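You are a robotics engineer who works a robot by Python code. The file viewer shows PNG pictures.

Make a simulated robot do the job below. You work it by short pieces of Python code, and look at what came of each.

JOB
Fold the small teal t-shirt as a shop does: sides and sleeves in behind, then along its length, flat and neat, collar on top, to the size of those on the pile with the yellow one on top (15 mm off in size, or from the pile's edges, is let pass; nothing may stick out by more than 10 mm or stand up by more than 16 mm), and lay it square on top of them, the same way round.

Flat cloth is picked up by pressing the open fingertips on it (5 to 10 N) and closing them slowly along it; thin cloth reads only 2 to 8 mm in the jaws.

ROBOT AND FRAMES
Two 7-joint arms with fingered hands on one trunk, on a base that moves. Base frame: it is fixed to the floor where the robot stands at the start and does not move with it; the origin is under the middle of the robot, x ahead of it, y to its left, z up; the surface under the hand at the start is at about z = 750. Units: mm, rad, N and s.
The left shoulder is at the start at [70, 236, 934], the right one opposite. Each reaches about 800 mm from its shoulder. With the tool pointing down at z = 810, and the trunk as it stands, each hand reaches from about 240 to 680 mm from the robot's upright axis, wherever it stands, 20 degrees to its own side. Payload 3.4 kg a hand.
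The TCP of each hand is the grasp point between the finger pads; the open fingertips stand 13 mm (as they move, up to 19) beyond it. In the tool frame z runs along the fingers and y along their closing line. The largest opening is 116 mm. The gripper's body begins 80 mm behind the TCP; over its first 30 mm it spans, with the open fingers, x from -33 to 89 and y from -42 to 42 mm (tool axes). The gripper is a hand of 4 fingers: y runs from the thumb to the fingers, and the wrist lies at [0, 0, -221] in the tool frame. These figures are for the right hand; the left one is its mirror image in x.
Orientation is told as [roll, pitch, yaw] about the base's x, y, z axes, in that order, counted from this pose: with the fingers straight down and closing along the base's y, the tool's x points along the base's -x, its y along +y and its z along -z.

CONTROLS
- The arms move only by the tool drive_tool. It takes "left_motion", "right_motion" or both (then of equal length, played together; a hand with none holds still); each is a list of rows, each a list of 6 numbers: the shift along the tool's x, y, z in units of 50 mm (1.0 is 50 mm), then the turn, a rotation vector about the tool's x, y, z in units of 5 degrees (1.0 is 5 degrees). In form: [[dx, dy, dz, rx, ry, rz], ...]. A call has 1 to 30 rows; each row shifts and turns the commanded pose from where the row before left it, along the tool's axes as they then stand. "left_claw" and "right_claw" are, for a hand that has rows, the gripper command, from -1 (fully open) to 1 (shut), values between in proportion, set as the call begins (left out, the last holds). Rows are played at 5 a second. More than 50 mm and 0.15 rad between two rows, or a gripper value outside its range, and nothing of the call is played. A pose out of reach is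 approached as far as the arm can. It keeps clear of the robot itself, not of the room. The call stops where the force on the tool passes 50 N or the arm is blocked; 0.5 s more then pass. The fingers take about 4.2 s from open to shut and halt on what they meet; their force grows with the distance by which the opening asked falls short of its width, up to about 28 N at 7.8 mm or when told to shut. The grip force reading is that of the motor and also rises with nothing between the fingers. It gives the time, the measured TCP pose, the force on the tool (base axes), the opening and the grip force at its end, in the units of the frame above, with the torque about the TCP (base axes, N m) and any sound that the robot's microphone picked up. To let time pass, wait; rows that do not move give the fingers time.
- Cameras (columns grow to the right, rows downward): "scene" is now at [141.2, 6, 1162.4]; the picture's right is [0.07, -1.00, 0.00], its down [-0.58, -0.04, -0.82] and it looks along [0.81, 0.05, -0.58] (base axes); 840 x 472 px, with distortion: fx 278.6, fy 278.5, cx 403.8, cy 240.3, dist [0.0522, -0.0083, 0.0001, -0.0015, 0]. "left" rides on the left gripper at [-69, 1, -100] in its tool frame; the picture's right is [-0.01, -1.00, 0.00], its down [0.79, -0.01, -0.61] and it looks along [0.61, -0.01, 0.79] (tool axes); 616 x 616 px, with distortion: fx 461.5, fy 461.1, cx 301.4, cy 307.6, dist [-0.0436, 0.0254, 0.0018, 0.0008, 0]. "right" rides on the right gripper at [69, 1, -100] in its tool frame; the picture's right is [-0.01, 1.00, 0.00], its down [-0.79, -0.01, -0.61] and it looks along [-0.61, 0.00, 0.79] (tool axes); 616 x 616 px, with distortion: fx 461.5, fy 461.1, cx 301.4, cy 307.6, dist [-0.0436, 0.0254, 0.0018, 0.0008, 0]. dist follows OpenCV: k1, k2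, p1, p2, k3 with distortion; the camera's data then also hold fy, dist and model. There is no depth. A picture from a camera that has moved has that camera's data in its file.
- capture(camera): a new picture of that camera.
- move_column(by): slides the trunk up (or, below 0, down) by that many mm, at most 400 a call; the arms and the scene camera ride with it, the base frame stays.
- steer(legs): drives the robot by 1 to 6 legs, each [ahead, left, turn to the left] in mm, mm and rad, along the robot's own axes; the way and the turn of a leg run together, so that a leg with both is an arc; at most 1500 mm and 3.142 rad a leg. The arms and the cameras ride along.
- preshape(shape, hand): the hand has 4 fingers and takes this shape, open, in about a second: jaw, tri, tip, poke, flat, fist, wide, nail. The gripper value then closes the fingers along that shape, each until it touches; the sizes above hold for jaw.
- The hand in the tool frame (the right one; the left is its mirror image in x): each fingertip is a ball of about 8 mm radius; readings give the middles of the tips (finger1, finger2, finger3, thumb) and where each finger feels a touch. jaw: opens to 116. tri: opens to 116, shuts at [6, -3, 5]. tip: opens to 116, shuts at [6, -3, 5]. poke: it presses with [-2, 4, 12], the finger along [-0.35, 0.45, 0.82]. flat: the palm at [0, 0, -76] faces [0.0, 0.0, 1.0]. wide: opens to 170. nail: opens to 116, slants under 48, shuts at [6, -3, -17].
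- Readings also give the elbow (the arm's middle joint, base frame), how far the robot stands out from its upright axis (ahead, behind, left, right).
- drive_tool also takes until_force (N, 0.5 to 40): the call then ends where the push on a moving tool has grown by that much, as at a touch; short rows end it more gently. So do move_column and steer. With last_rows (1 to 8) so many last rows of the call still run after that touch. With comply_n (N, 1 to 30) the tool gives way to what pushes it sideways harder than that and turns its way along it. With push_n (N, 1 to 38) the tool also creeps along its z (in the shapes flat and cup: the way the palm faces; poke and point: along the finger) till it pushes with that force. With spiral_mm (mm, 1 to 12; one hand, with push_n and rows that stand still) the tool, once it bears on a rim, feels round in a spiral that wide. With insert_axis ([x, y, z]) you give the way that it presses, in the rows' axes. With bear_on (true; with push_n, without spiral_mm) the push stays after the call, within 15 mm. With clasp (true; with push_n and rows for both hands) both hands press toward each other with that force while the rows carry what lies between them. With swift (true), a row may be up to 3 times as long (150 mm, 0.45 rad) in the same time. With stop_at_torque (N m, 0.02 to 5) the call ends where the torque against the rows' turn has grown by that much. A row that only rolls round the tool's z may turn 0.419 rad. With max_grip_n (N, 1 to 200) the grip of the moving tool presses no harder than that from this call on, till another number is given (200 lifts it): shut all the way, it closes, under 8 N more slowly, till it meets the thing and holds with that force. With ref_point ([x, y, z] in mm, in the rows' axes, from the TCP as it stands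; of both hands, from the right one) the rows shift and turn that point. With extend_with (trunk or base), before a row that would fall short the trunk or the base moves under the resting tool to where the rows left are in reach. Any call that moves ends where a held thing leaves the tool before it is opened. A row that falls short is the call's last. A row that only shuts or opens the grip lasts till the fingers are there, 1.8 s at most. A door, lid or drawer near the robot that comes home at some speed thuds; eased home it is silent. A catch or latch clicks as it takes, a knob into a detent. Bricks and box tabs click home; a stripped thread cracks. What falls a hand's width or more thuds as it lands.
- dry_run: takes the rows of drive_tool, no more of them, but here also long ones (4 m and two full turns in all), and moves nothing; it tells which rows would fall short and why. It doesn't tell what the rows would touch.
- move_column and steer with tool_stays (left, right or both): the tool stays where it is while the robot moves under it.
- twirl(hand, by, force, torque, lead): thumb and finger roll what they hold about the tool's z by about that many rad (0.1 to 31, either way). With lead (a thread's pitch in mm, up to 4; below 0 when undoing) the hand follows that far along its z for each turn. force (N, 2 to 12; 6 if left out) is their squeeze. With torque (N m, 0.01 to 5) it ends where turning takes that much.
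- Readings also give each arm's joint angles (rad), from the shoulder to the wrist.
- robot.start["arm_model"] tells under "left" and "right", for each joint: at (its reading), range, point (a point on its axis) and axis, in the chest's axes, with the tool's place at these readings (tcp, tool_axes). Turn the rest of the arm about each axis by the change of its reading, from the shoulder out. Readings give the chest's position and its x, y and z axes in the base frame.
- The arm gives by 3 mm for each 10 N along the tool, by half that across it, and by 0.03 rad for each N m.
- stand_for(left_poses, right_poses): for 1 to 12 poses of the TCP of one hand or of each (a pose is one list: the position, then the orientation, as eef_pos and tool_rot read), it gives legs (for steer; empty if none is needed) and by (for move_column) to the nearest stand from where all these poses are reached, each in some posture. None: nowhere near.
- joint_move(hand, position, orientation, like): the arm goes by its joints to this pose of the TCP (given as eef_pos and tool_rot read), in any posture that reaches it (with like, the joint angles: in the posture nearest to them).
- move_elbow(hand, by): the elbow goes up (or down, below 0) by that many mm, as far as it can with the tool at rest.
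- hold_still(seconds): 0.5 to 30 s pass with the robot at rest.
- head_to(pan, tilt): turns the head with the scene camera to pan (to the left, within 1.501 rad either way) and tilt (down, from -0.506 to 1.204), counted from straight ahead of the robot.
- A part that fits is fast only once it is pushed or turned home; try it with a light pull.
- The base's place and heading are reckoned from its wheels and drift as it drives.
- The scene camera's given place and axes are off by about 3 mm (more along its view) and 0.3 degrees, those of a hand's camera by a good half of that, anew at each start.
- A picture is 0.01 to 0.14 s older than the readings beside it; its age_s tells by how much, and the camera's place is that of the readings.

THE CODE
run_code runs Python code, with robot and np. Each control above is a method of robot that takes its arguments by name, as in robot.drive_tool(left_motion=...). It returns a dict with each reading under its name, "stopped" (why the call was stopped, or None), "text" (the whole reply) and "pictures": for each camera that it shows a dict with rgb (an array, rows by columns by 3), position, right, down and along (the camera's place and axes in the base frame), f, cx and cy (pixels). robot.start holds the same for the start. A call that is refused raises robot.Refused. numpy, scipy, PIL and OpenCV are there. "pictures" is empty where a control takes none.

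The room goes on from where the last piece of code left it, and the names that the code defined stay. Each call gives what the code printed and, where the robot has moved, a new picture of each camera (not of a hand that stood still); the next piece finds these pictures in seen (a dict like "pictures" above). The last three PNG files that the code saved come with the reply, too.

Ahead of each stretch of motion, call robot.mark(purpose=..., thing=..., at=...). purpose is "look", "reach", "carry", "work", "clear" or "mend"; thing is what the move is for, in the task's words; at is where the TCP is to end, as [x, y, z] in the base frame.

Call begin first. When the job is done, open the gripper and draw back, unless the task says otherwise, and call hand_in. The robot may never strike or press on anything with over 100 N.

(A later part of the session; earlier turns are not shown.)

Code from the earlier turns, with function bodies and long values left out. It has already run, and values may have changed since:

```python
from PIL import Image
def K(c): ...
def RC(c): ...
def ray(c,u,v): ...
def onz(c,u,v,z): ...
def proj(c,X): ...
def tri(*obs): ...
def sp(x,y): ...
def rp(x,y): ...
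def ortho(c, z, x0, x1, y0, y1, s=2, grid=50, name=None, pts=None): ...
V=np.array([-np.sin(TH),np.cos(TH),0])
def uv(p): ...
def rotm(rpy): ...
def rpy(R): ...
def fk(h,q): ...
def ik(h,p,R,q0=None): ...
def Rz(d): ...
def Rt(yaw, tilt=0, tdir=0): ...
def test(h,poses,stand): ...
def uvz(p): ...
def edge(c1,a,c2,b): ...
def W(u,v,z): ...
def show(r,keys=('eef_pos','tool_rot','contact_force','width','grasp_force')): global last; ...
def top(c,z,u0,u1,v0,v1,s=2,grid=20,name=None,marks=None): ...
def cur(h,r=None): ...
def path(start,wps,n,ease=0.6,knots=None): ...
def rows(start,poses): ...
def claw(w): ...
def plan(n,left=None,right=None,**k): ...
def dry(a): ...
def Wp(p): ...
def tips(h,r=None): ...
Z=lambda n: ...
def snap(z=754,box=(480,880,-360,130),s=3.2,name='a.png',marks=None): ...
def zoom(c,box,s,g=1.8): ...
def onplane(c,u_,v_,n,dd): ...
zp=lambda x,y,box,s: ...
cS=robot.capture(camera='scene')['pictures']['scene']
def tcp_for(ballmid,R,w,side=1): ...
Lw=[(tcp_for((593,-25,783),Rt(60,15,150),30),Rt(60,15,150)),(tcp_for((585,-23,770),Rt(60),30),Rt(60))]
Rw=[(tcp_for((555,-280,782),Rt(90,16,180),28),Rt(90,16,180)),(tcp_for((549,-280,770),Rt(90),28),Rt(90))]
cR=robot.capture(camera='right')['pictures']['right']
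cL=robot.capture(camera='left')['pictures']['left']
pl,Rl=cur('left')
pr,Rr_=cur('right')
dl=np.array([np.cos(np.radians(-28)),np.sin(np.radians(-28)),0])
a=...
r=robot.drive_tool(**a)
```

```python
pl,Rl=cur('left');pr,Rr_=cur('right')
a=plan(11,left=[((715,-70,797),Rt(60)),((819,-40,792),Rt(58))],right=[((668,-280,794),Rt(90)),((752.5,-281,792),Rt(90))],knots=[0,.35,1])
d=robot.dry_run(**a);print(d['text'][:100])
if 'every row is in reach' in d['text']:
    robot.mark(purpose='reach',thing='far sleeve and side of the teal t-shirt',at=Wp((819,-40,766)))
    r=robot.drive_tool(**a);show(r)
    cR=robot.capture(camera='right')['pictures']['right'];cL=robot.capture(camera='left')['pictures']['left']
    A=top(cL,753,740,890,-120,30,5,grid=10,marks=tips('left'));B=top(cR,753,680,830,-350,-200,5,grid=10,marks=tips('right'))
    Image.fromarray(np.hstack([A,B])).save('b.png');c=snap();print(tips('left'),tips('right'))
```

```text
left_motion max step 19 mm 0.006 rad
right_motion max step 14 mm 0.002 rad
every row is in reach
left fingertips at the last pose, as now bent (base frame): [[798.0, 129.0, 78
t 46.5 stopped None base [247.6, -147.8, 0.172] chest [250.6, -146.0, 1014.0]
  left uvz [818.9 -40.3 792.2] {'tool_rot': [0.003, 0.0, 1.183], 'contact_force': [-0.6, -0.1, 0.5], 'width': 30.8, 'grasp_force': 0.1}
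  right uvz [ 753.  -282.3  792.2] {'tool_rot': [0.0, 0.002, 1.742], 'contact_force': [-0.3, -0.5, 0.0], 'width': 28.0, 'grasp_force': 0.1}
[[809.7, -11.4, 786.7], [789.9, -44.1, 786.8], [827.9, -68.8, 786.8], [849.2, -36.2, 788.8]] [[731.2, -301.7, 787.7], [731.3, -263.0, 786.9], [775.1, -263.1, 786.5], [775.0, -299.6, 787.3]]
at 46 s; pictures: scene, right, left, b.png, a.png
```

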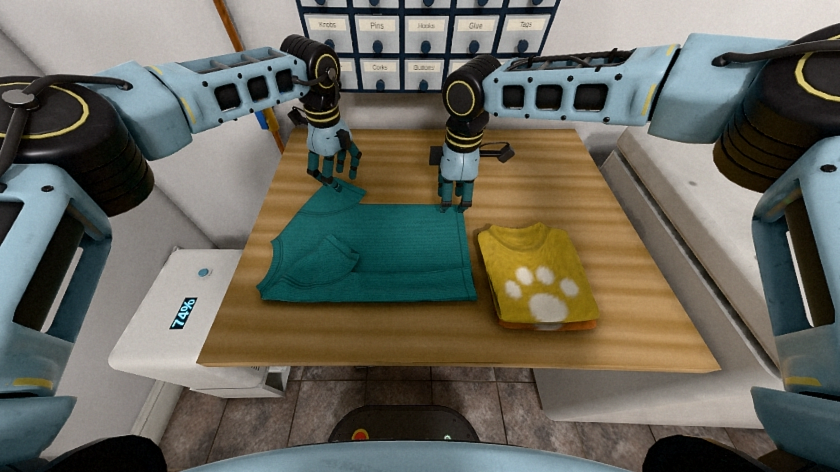

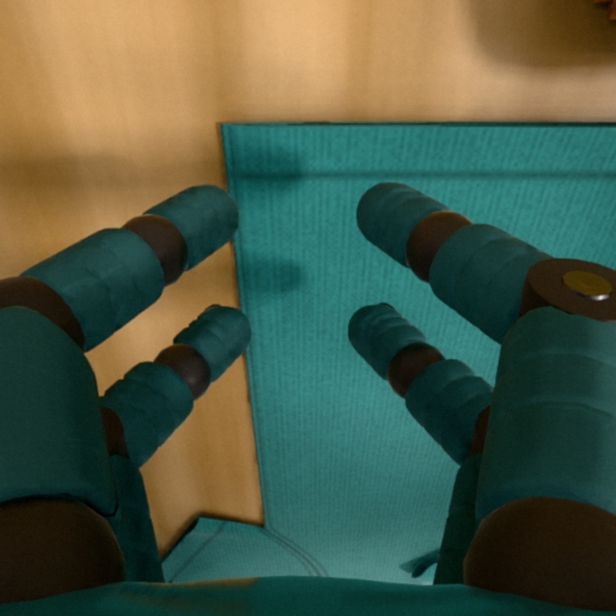

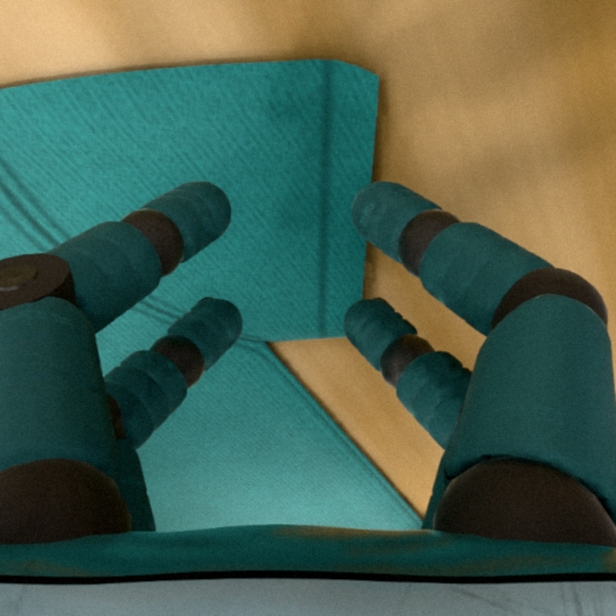

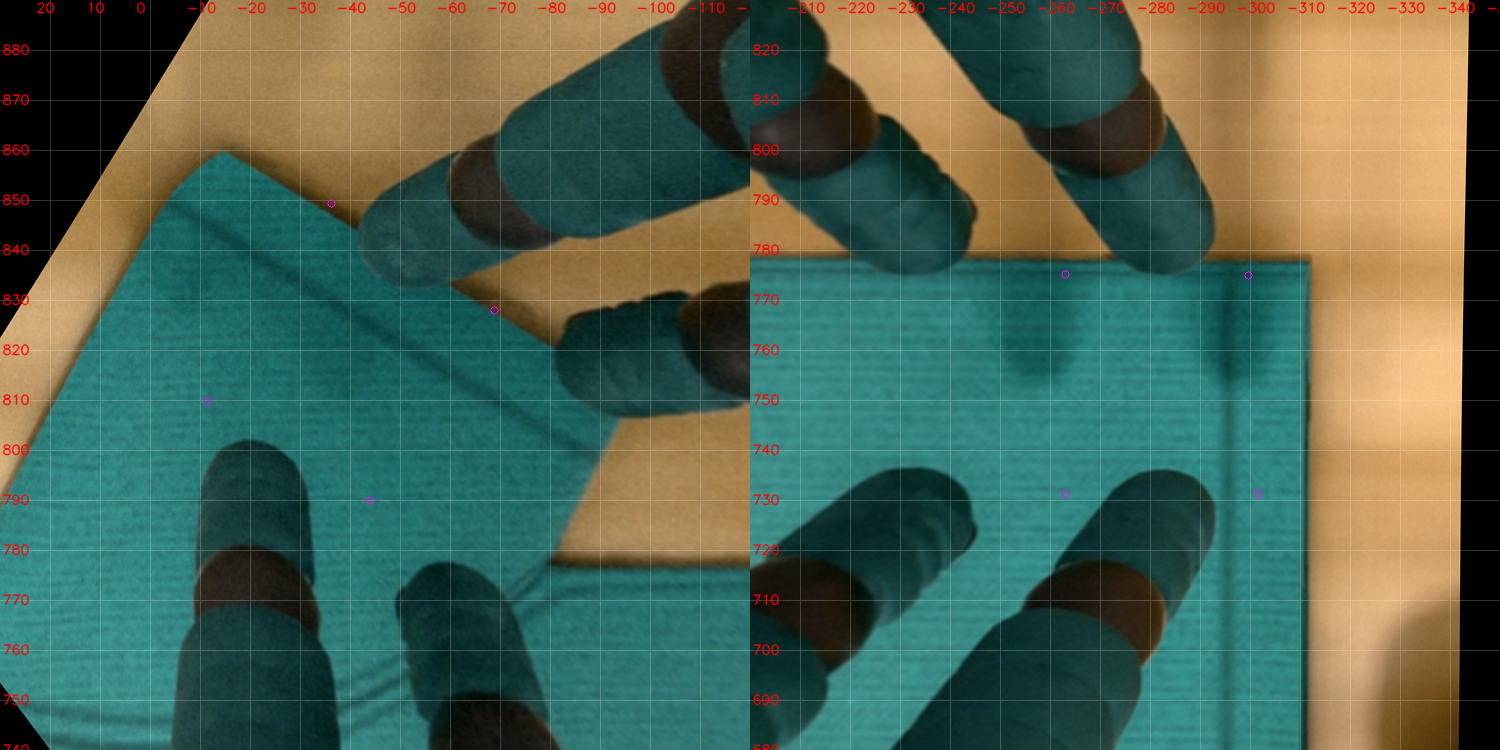

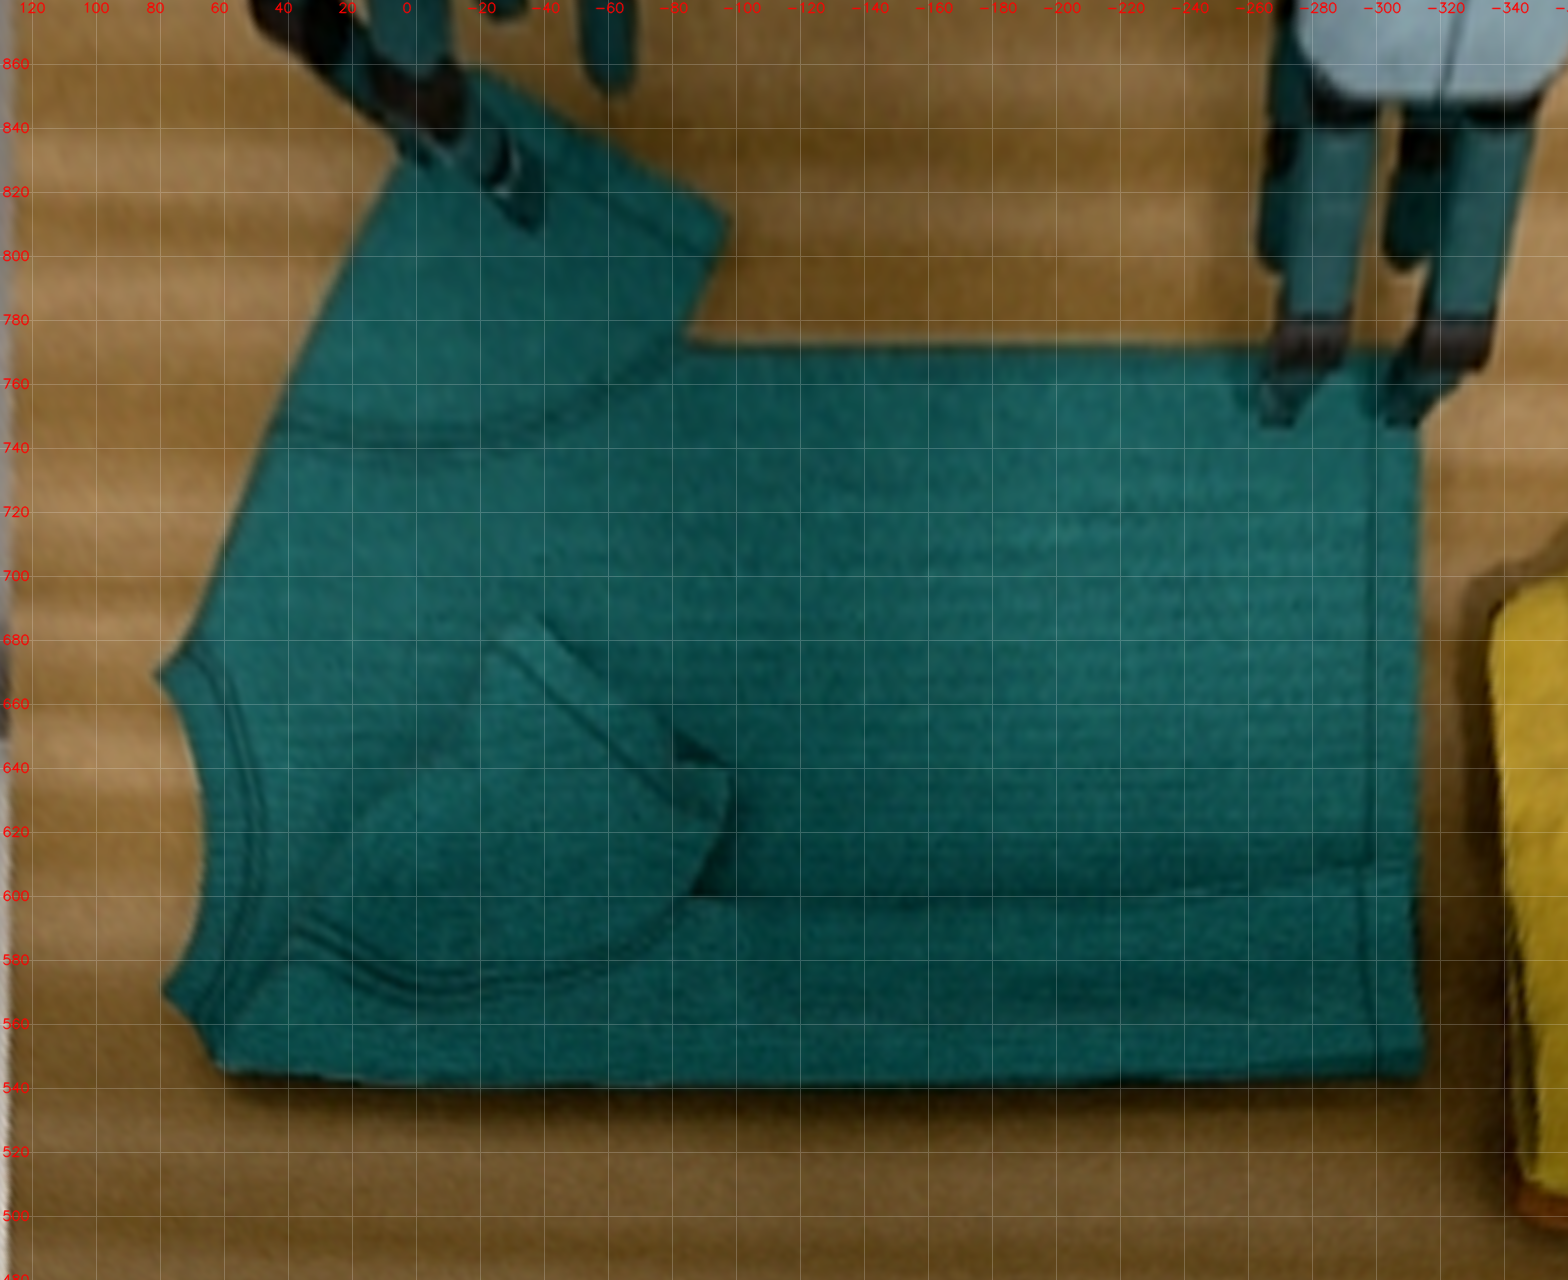

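```python
a=plan(4,left=[((815.7,-38.5,768),Rt(58.5))],right=[((754,-282,768),Rt(90))])
r=robot.drive_tool(**a)
r=robot.drive_tool(left_motion=Z(4),right_motion=Z(4),push_n=7);show(r)
robot.mark(purpose='work',thing='pinch up the far sleeve and side of the teal t-shirt',at=Wp((816,-38,765)))
r=robot.drive_tool(left_motion=Z(7),right_motion=Z(7),push_n=7,left_claw=1,right_claw=1);show(r);c=snap()
```

```text
left_motion max step 7 mm 0.004 rad
right_motion max step 7 mm 0.001 rad
t 49.8 stopped None base [247.6, -147.8, 0.172] chest [249.0, -146.3, 1013.8]
  left uvz [815.2 -38.6 765.9] {'tool_rot': [-0.005, -0.005, 1.199], 'contact_force': [0.4, 0.1, 7.5], 'width': 29.2, 'grasp_force': 0.0}
  right uvz [ 753.7 -281.4  764.7] {'tool_rot': [0.005, -0.005, 1.742], 'contact_force': [-0.5, -1.0, 7.0], 'width': 28.8, 'grasp_force': 0.1}
t 53.2 stopped None base [247.6, -147.8, 0.172] chest [248.9, -146.1, 1013.7]
  left uvz [814.8 -38.8 766.7] {'tool_rot': [0.0, -0.002, 1.197], 'contact_force': [-1.0, -0.3, 6.9], 'width': 0.0, 'grasp_force': 28.1}
  right uvz [ 753.7 -281.2  766.3] {'tool_rot': [0.002, -0.009, 1.742], 'contact_force': [-1.2, 1.0, 6.3], 'width': 0.0, 'grasp_force': 28.2}
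at 53 s; pictures: scene, right, left, a.png
```

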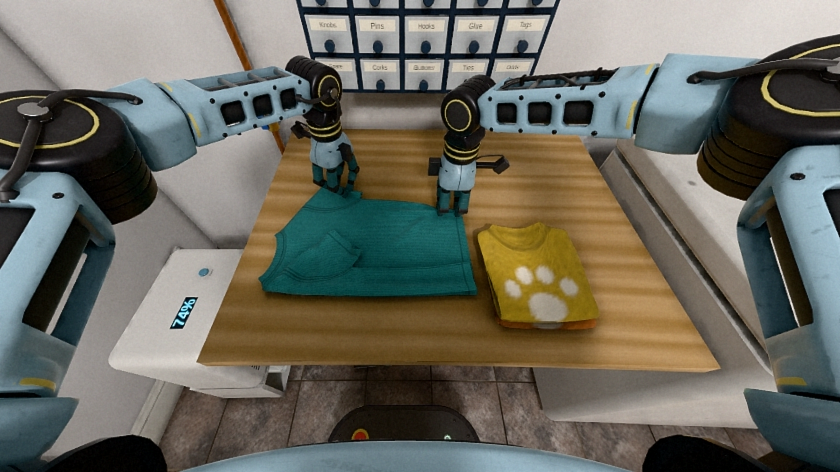

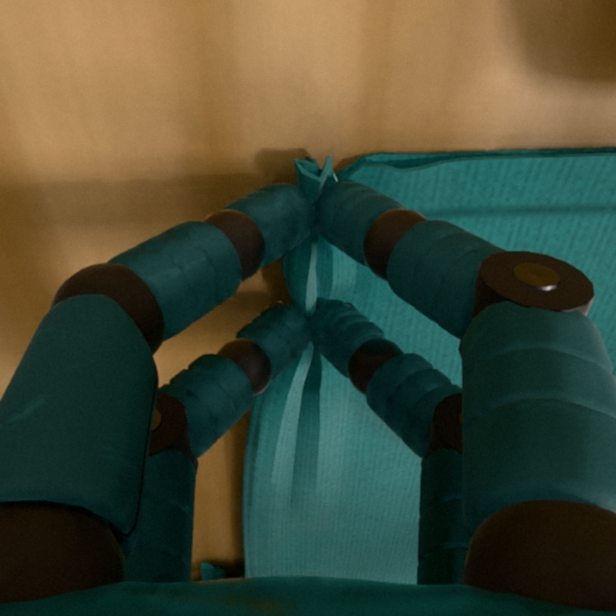

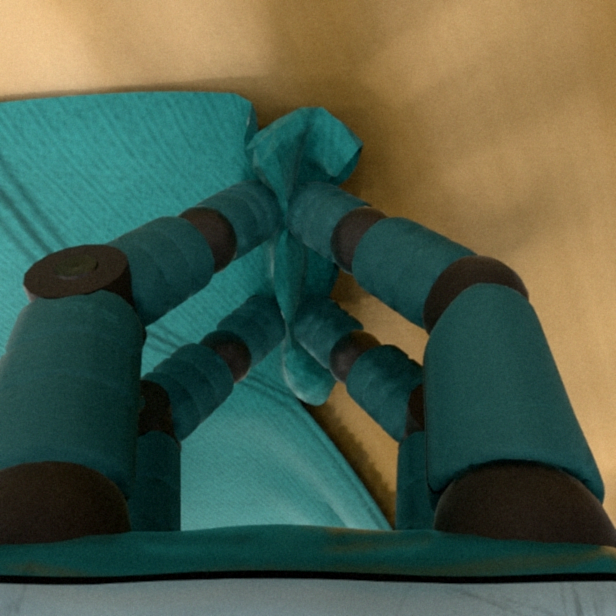

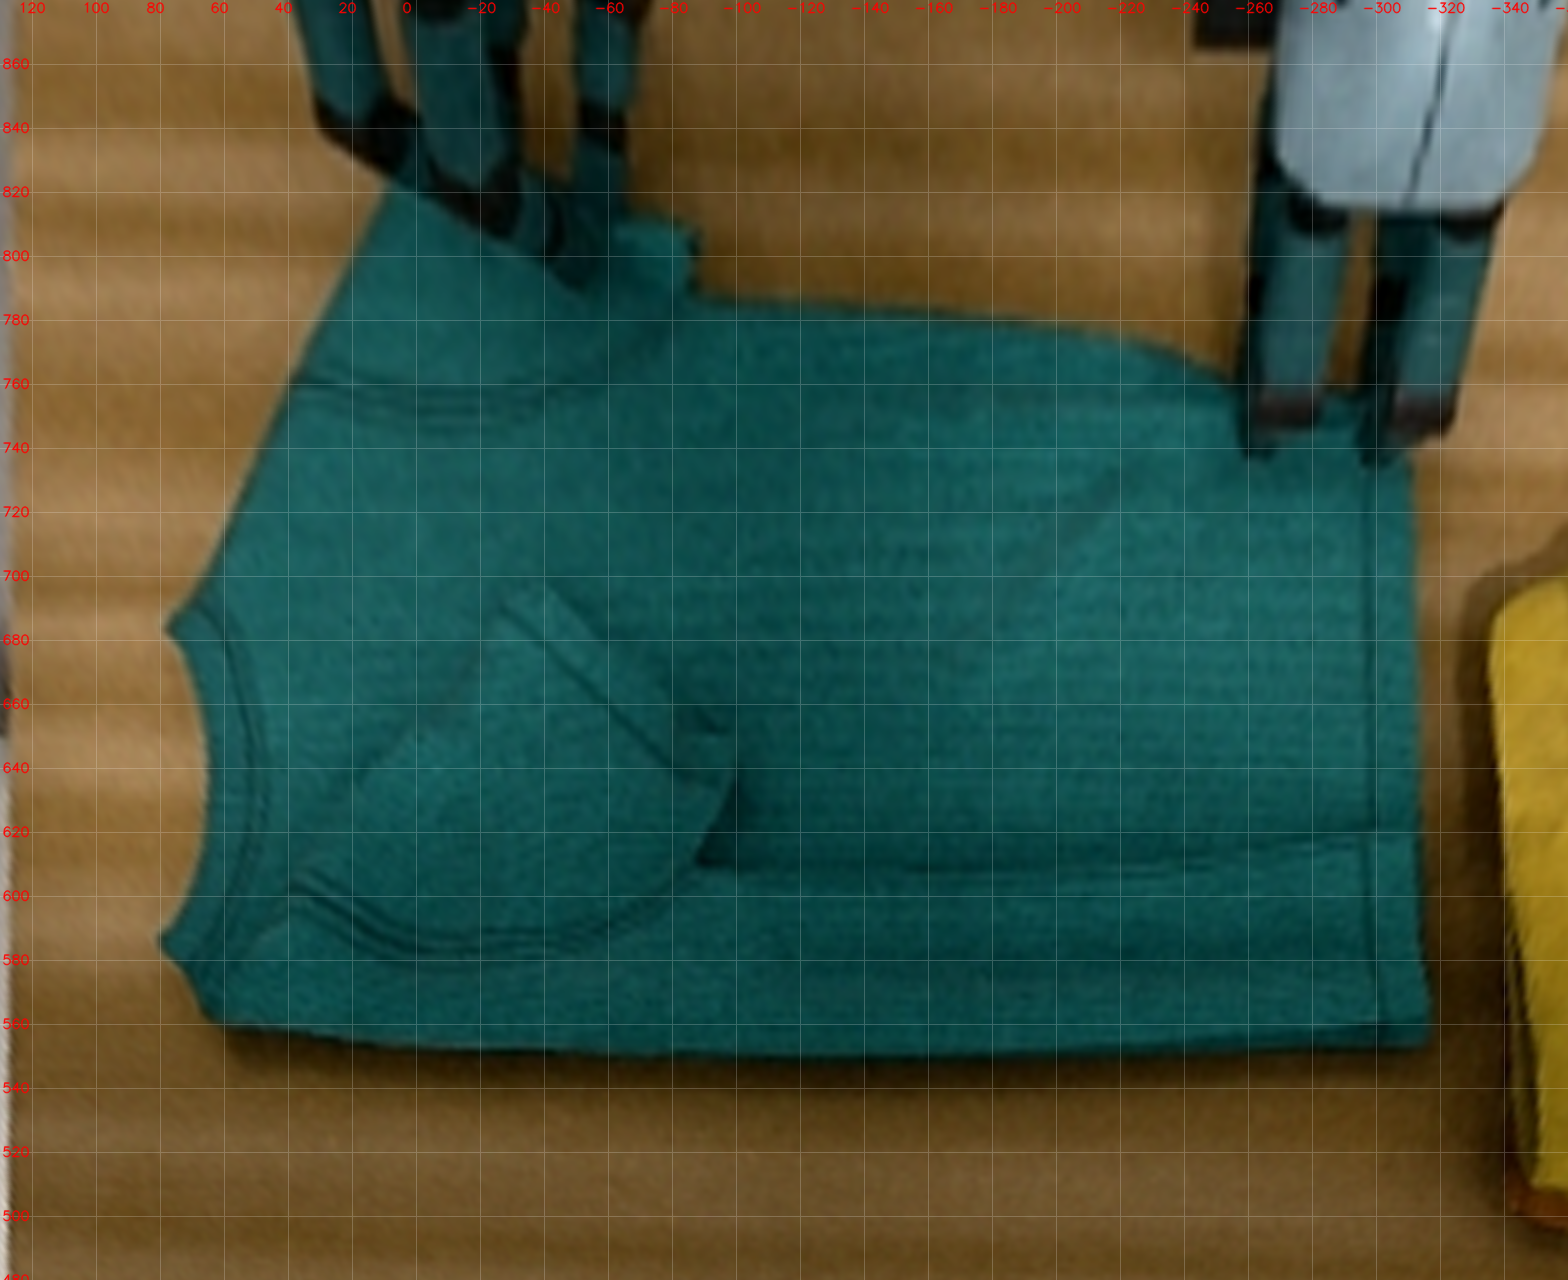

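```python
Lw=[((783,-39,809),Rt(72,7,-10)),((735,-41,851),Rt(90,17,20)),((698,-40,820),Rt(107,25,30)),((660,-38,785),Rt(121,30,31))]
Rw=[((742,-281,781),Rt(90,7,0)),((724,-281,795),Rt(90,17,0)),((712,-281,789),Rt(90,26,0)),((703,-281,779),Rt(90,32,0))]
a=plan(22,left=Lw,right=Rw,knots=[0,.25,.52,.76,1],ease=.5)
d=robot.dry_run(**a);print(d['text'][:100])
if 'every row is in reach' in d['text']:
    robot.mark(purpose='work',thing='fold the far side and sleeve of the teal t-shirt in',at=Wp(Lw[-1][0]))
    r=robot.drive_tool(**a);show(r);c=snap()
    cR=robot.capture(camera='right')['pictures']['right'];cL=robot.capture(camera='left')['pictures']['left']
    A=top(cL,758,600,800,-130,90,4,grid=10);B=top(cR,758,600,800,-330,-110,4,grid=10)
    Image.fromarray(np.hstack([A,B])).point(lambda x:min(255,int(x*1.4))).save('b.png')
```

```text
left_motion max step 15 mm 0.077 rad
right_motion max step 5 mm 0.037 rad
every row is in reach
left fingertips at the last pose, as now bent (base frame): [[640.0, 88.0, 773
t 58.4 stopped None base [247.6, -147.8, 0.172] chest [249.8, -146.2, 1013.4]
  left uvz [659.8 -37.5 782.4] {'tool_rot': [-0.525, 0.0, 2.286], 'contact_force': [0.9, -0.6, 1.3], 'width': 0.0, 'grasp_force': 27.7}
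  right uvz [ 703.  -281.5  775.6] {'tool_rot': [-0.56, 0.002, 1.747], 'contact_force': [0.5, 0.0, 0.0], 'width': 0.0, 'grasp_force': 27.9}
at 61 s; pictures: scene, right, left, a.png, b.png
```

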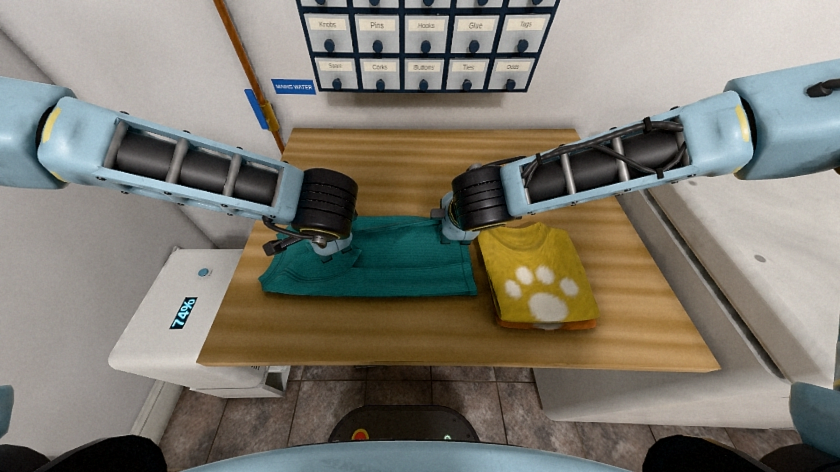

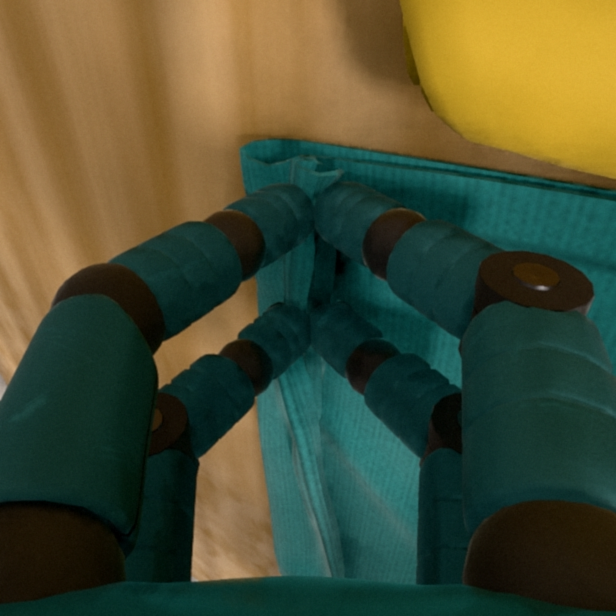

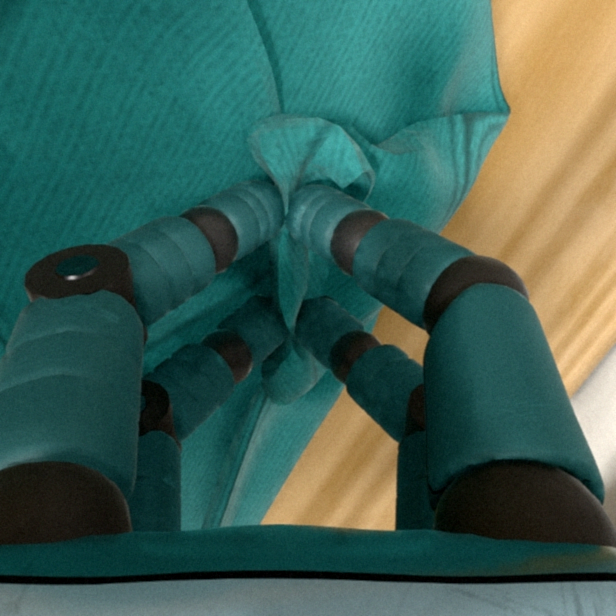

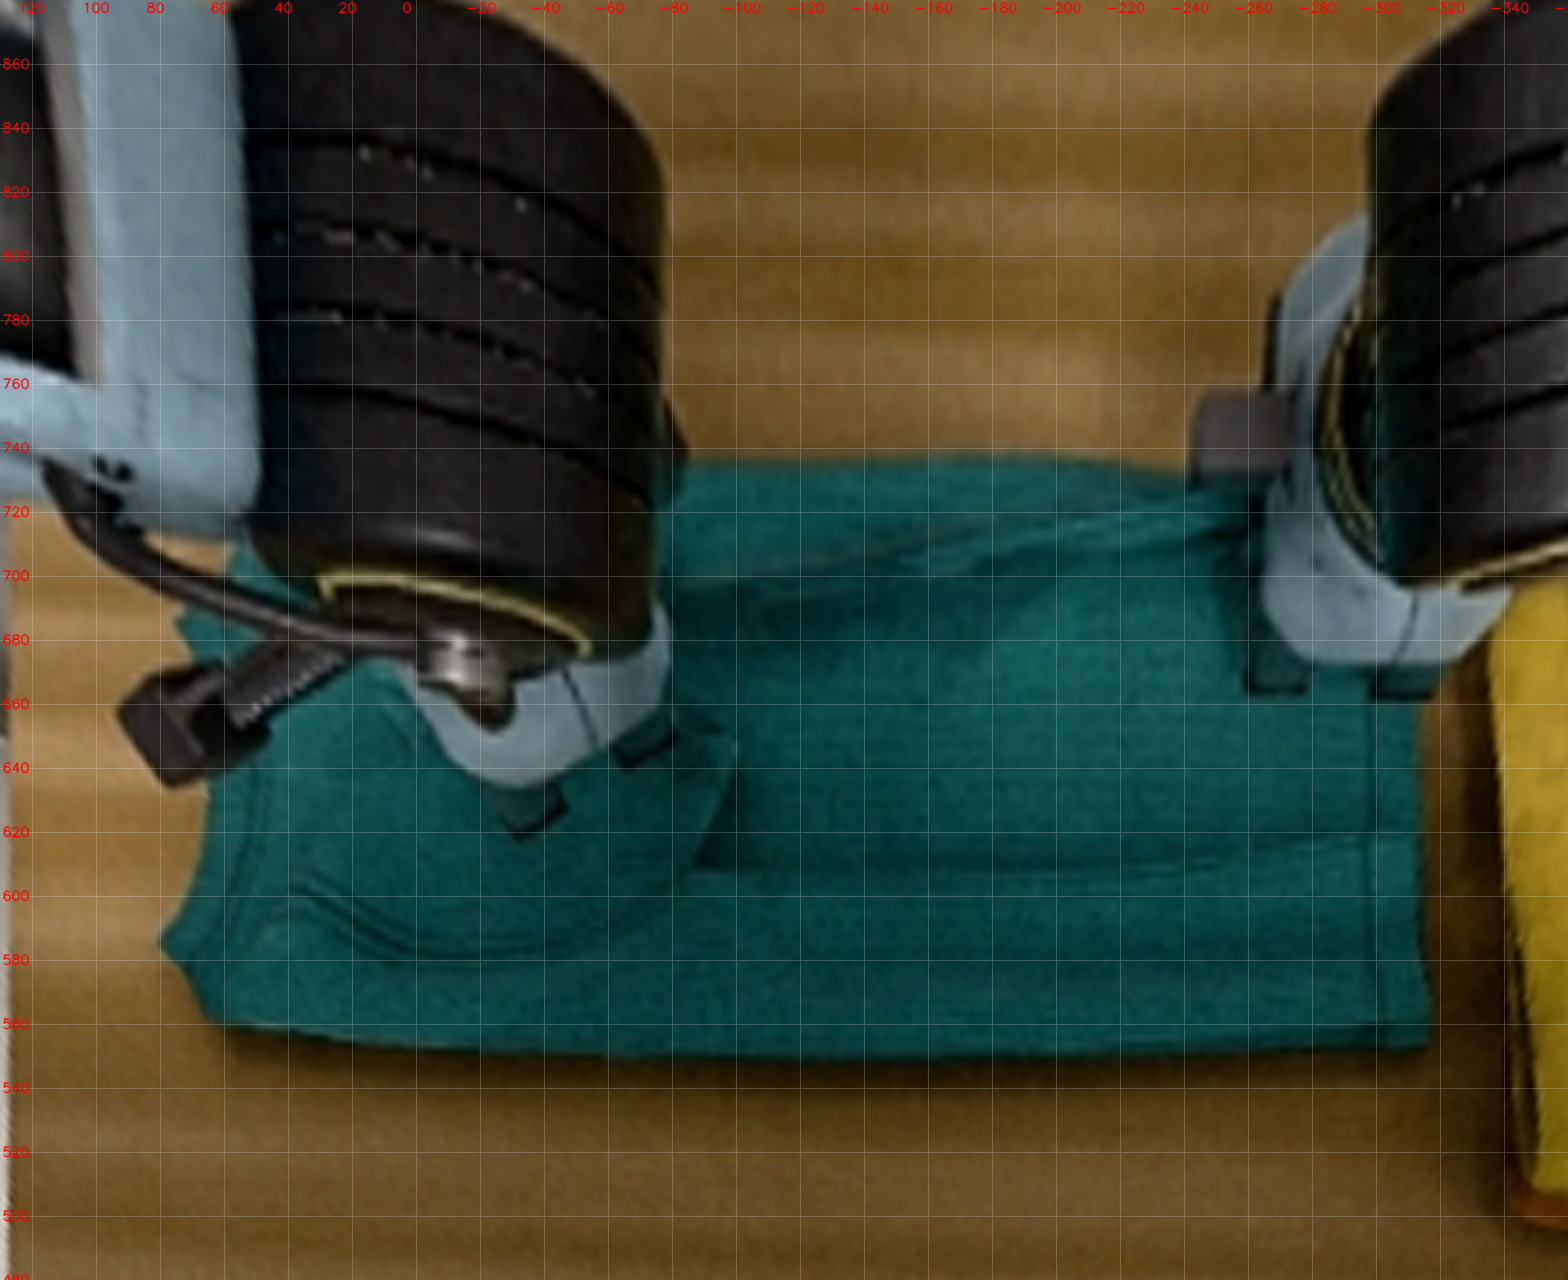

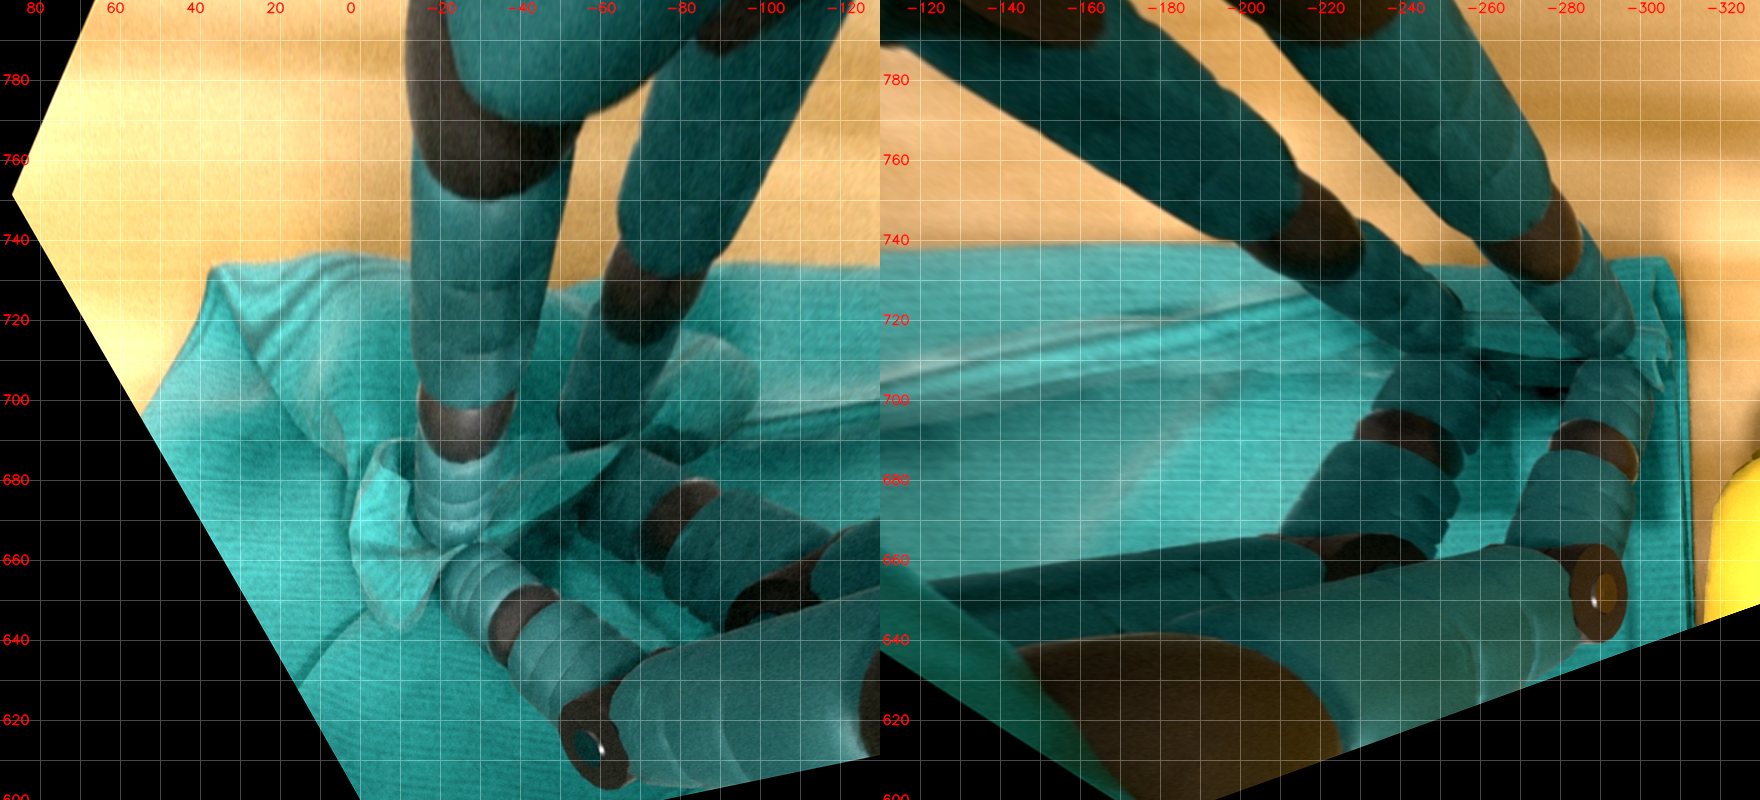

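```python
a=plan(7,left=[((639,-38,786),Rt(121,30,31))],right=[((682,-281.5,778),Rt(90,32,0))])
r=robot.drive_tool(**a);show(r);c=snap()
def hands(zl,boxl,boxr,s=4,g=1.4,name='b.png'):
    global cR,cL
    cR=robot.capture(camera='right')['pictures']['right'];cL=robot.capture(camera='left')['pictures']['left']
    A=top(cL,zl,*boxl,s,grid=10,marks=tips('left'));B=top(cR,zl,*boxr,s,grid=10,marks=tips('right'))
    Image.fromarray(np.hstack([A,B])).point(lambda x:min(255,int(x*g))).save(name)
hands(758,(600,800,-130,90),(600,800,-330,-110))
```

```text
left_motion max step 4 mm 0.000 rad
right_motion max step 4 mm 0.001 rad
t 63.6 stopped None base [247.6, -147.8, 0.172] chest [249.6, -146.1, 1013.0]
  left uvz [639.7 -38.  785.6] {'tool_rot': [-0.525, 0.0, 2.286], 'contact_force': [0.9, -0.5, 0.6], 'width': 0.0, 'grasp_force': 27.9}
  right uvz [ 681.9 -281.3  778.1] {'tool_rot': [-0.56, 0.002, 1.747], 'contact_force': [0.5, 0.0, -0.2], 'width': 0.0, 'grasp_force': 27.7}
at 64 s; pictures: scene, right, left, a.png, b.png
```

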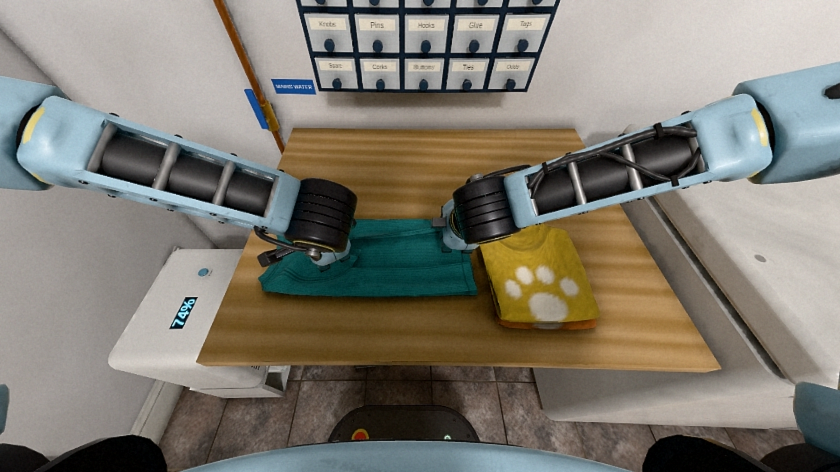

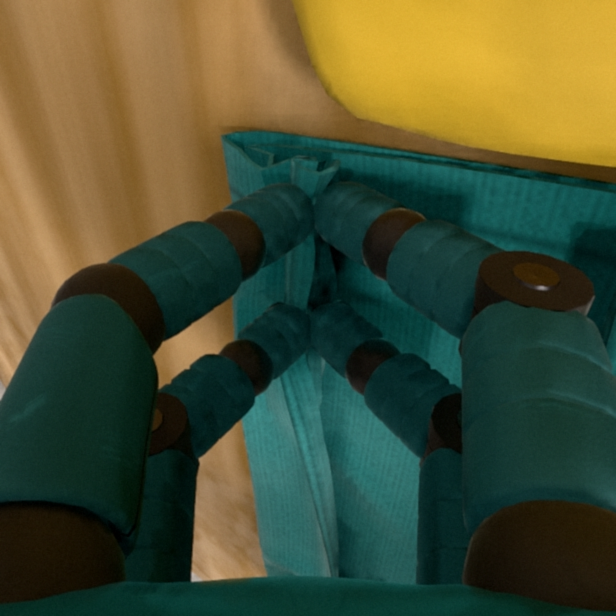

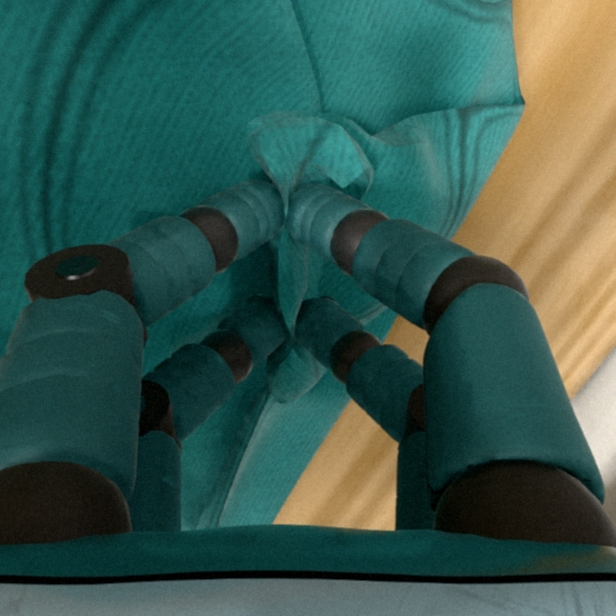

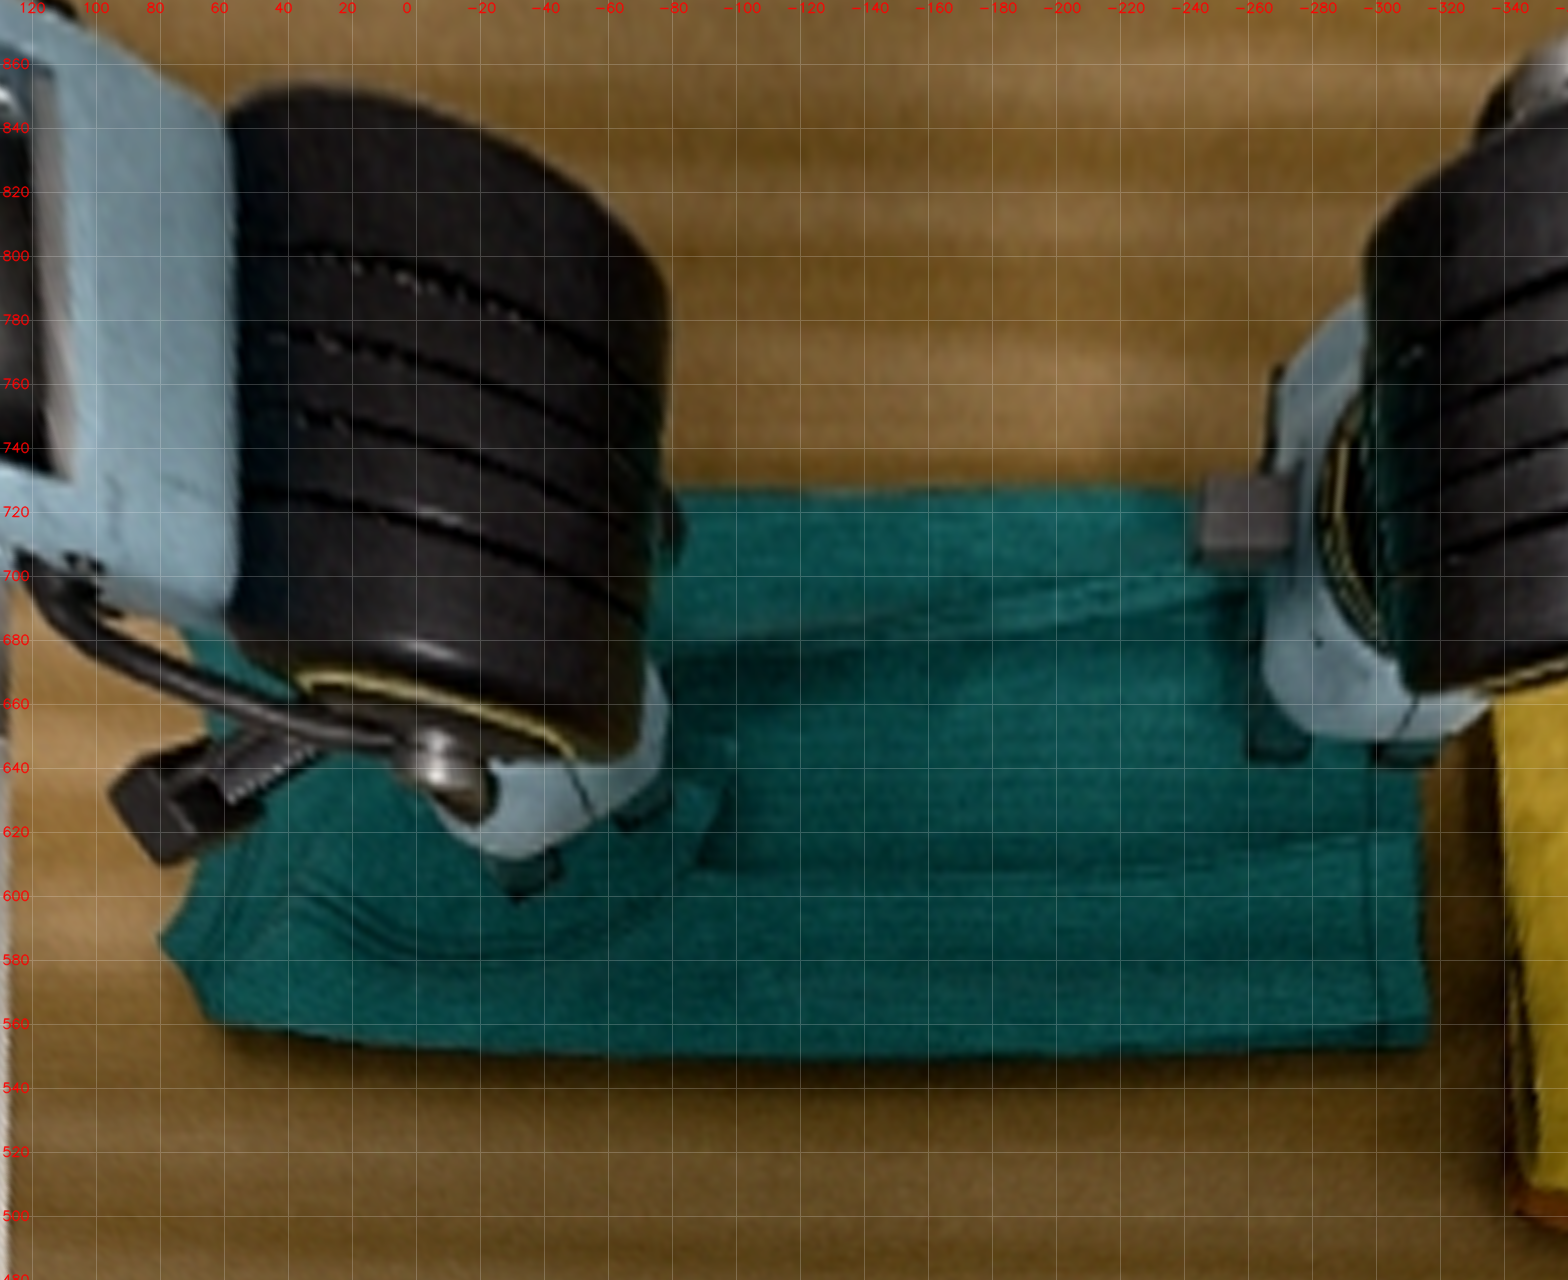

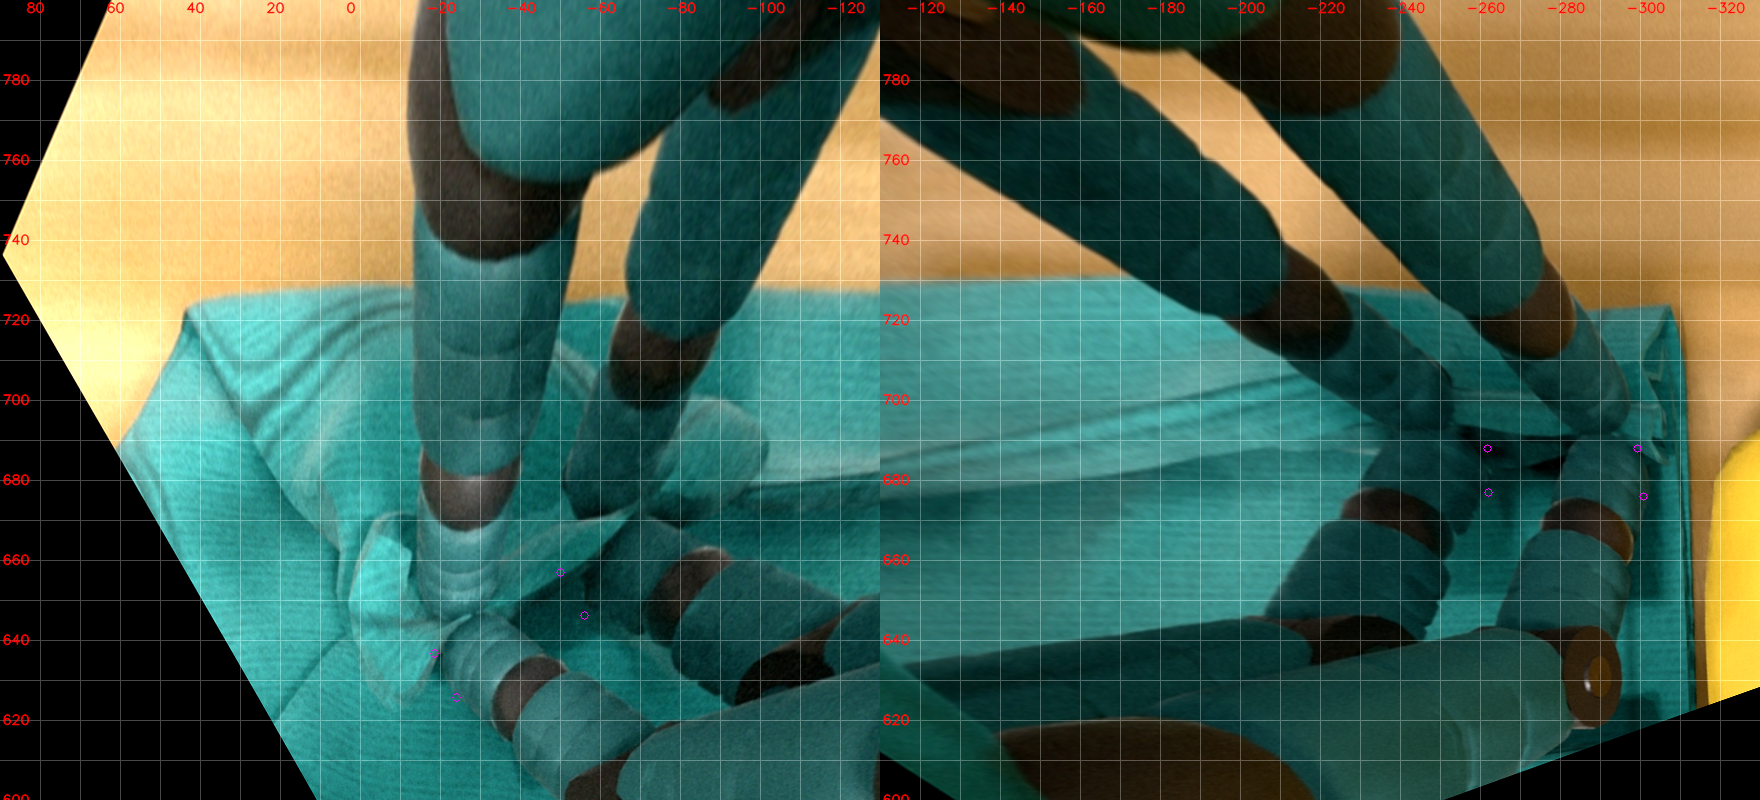

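```python
a=plan(3,left=[((629.5,-38,786),Rt(121,30,31))],right=[((674,-281.5,778),Rt(90,32,0))])
r=robot.drive_tool(**a)
robot.mark(purpose='work',thing='let go and smooth the far flap and cuff of the teal t-shirt flat',at=Wp((575,-72,780)))
pl,Rl=cur('left');pr,Rr_=cur('right')
Lw=[(pl+[-2,-1,3],Rt(121,27,31)),(tcp_for((651,-25,788),Rt(121,13,31),30,-1),Rt(121,13,31)),(tcp_for((659,-20,777),Rt(121),30,-1),Rt(121))]
Rw=[(pr+[-2,0,4],Rt(90,29,0)),(tcp_for((692,-281,782),Rt(90,14,0),28,-1),Rt(90,14,0)),(tcp_for((698,-281,771),Rt(90),28,-1),Rt(90))]
print([w[0].round() for w in Lw+Rw])
a=plan(15,left=Lw,right=Rw,knots=[0,.35,.68,1],ease=.3)
r=robot.drive_tool(**a,left_claw=claw(30),right_claw=claw(28));show(r);print(tips('left'),tips('right'))
cR=robot.capture(camera='right')['pictures']['right'];cL=robot.capture(camera='left')['pictures']['left']
Image.fromarray(np.hstack([zoom(cR,(180,100,440,420),3,2),zoom(cL,(170,80,430,400),3,1.5)])).save('a.png')
```

```text
left_motion max step 4 mm 0.001 rad
right_motion max step 3 mm 0.001 rad
[array([638., -39., 789.]), array([631., -37., 788.]), array([639., -32., 782.]), array([ 680., -281.,  782.]), array([ 669., -281.,  782.]), array([ 676., -281.,  776.])]
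left_motion max step 3 mm 0.057 rad
right_motion max step 3 mm 0.061 rad
t 68.3 stopped None base [247.6, -147.8, 0.172] chest [250.0, -145.8, 1013.7]
  left uvz [628.9 -31.7 782. ] {'tool_rot': [0.003, 0.0, 2.286], 'contact_force': [-0.9, -0.6, 0.5], 'width': 30.8, 'grasp_force': 0.2}
  right uvz [ 667.1 -281.   775.7] {'tool_rot': [0.002, -0.005, 1.74], 'contact_force': [-0.7, -0.2, 0.1], 'width': 29.6, 'grasp_force': 0.0}
[[599.5, -27.0, 778.4], [619.0, -59.0, 778.2], [659.1, -35.2, 776.7], [639.1, -3.4, 776.9]] [[644.9, -299.2, 770.8], [644.3, -262.4, 772.0], [690.0, -261.4, 771.8], [688.9, -299.3, 771.6]]
at 69 s; pictures: scene, right, left, a.png
```

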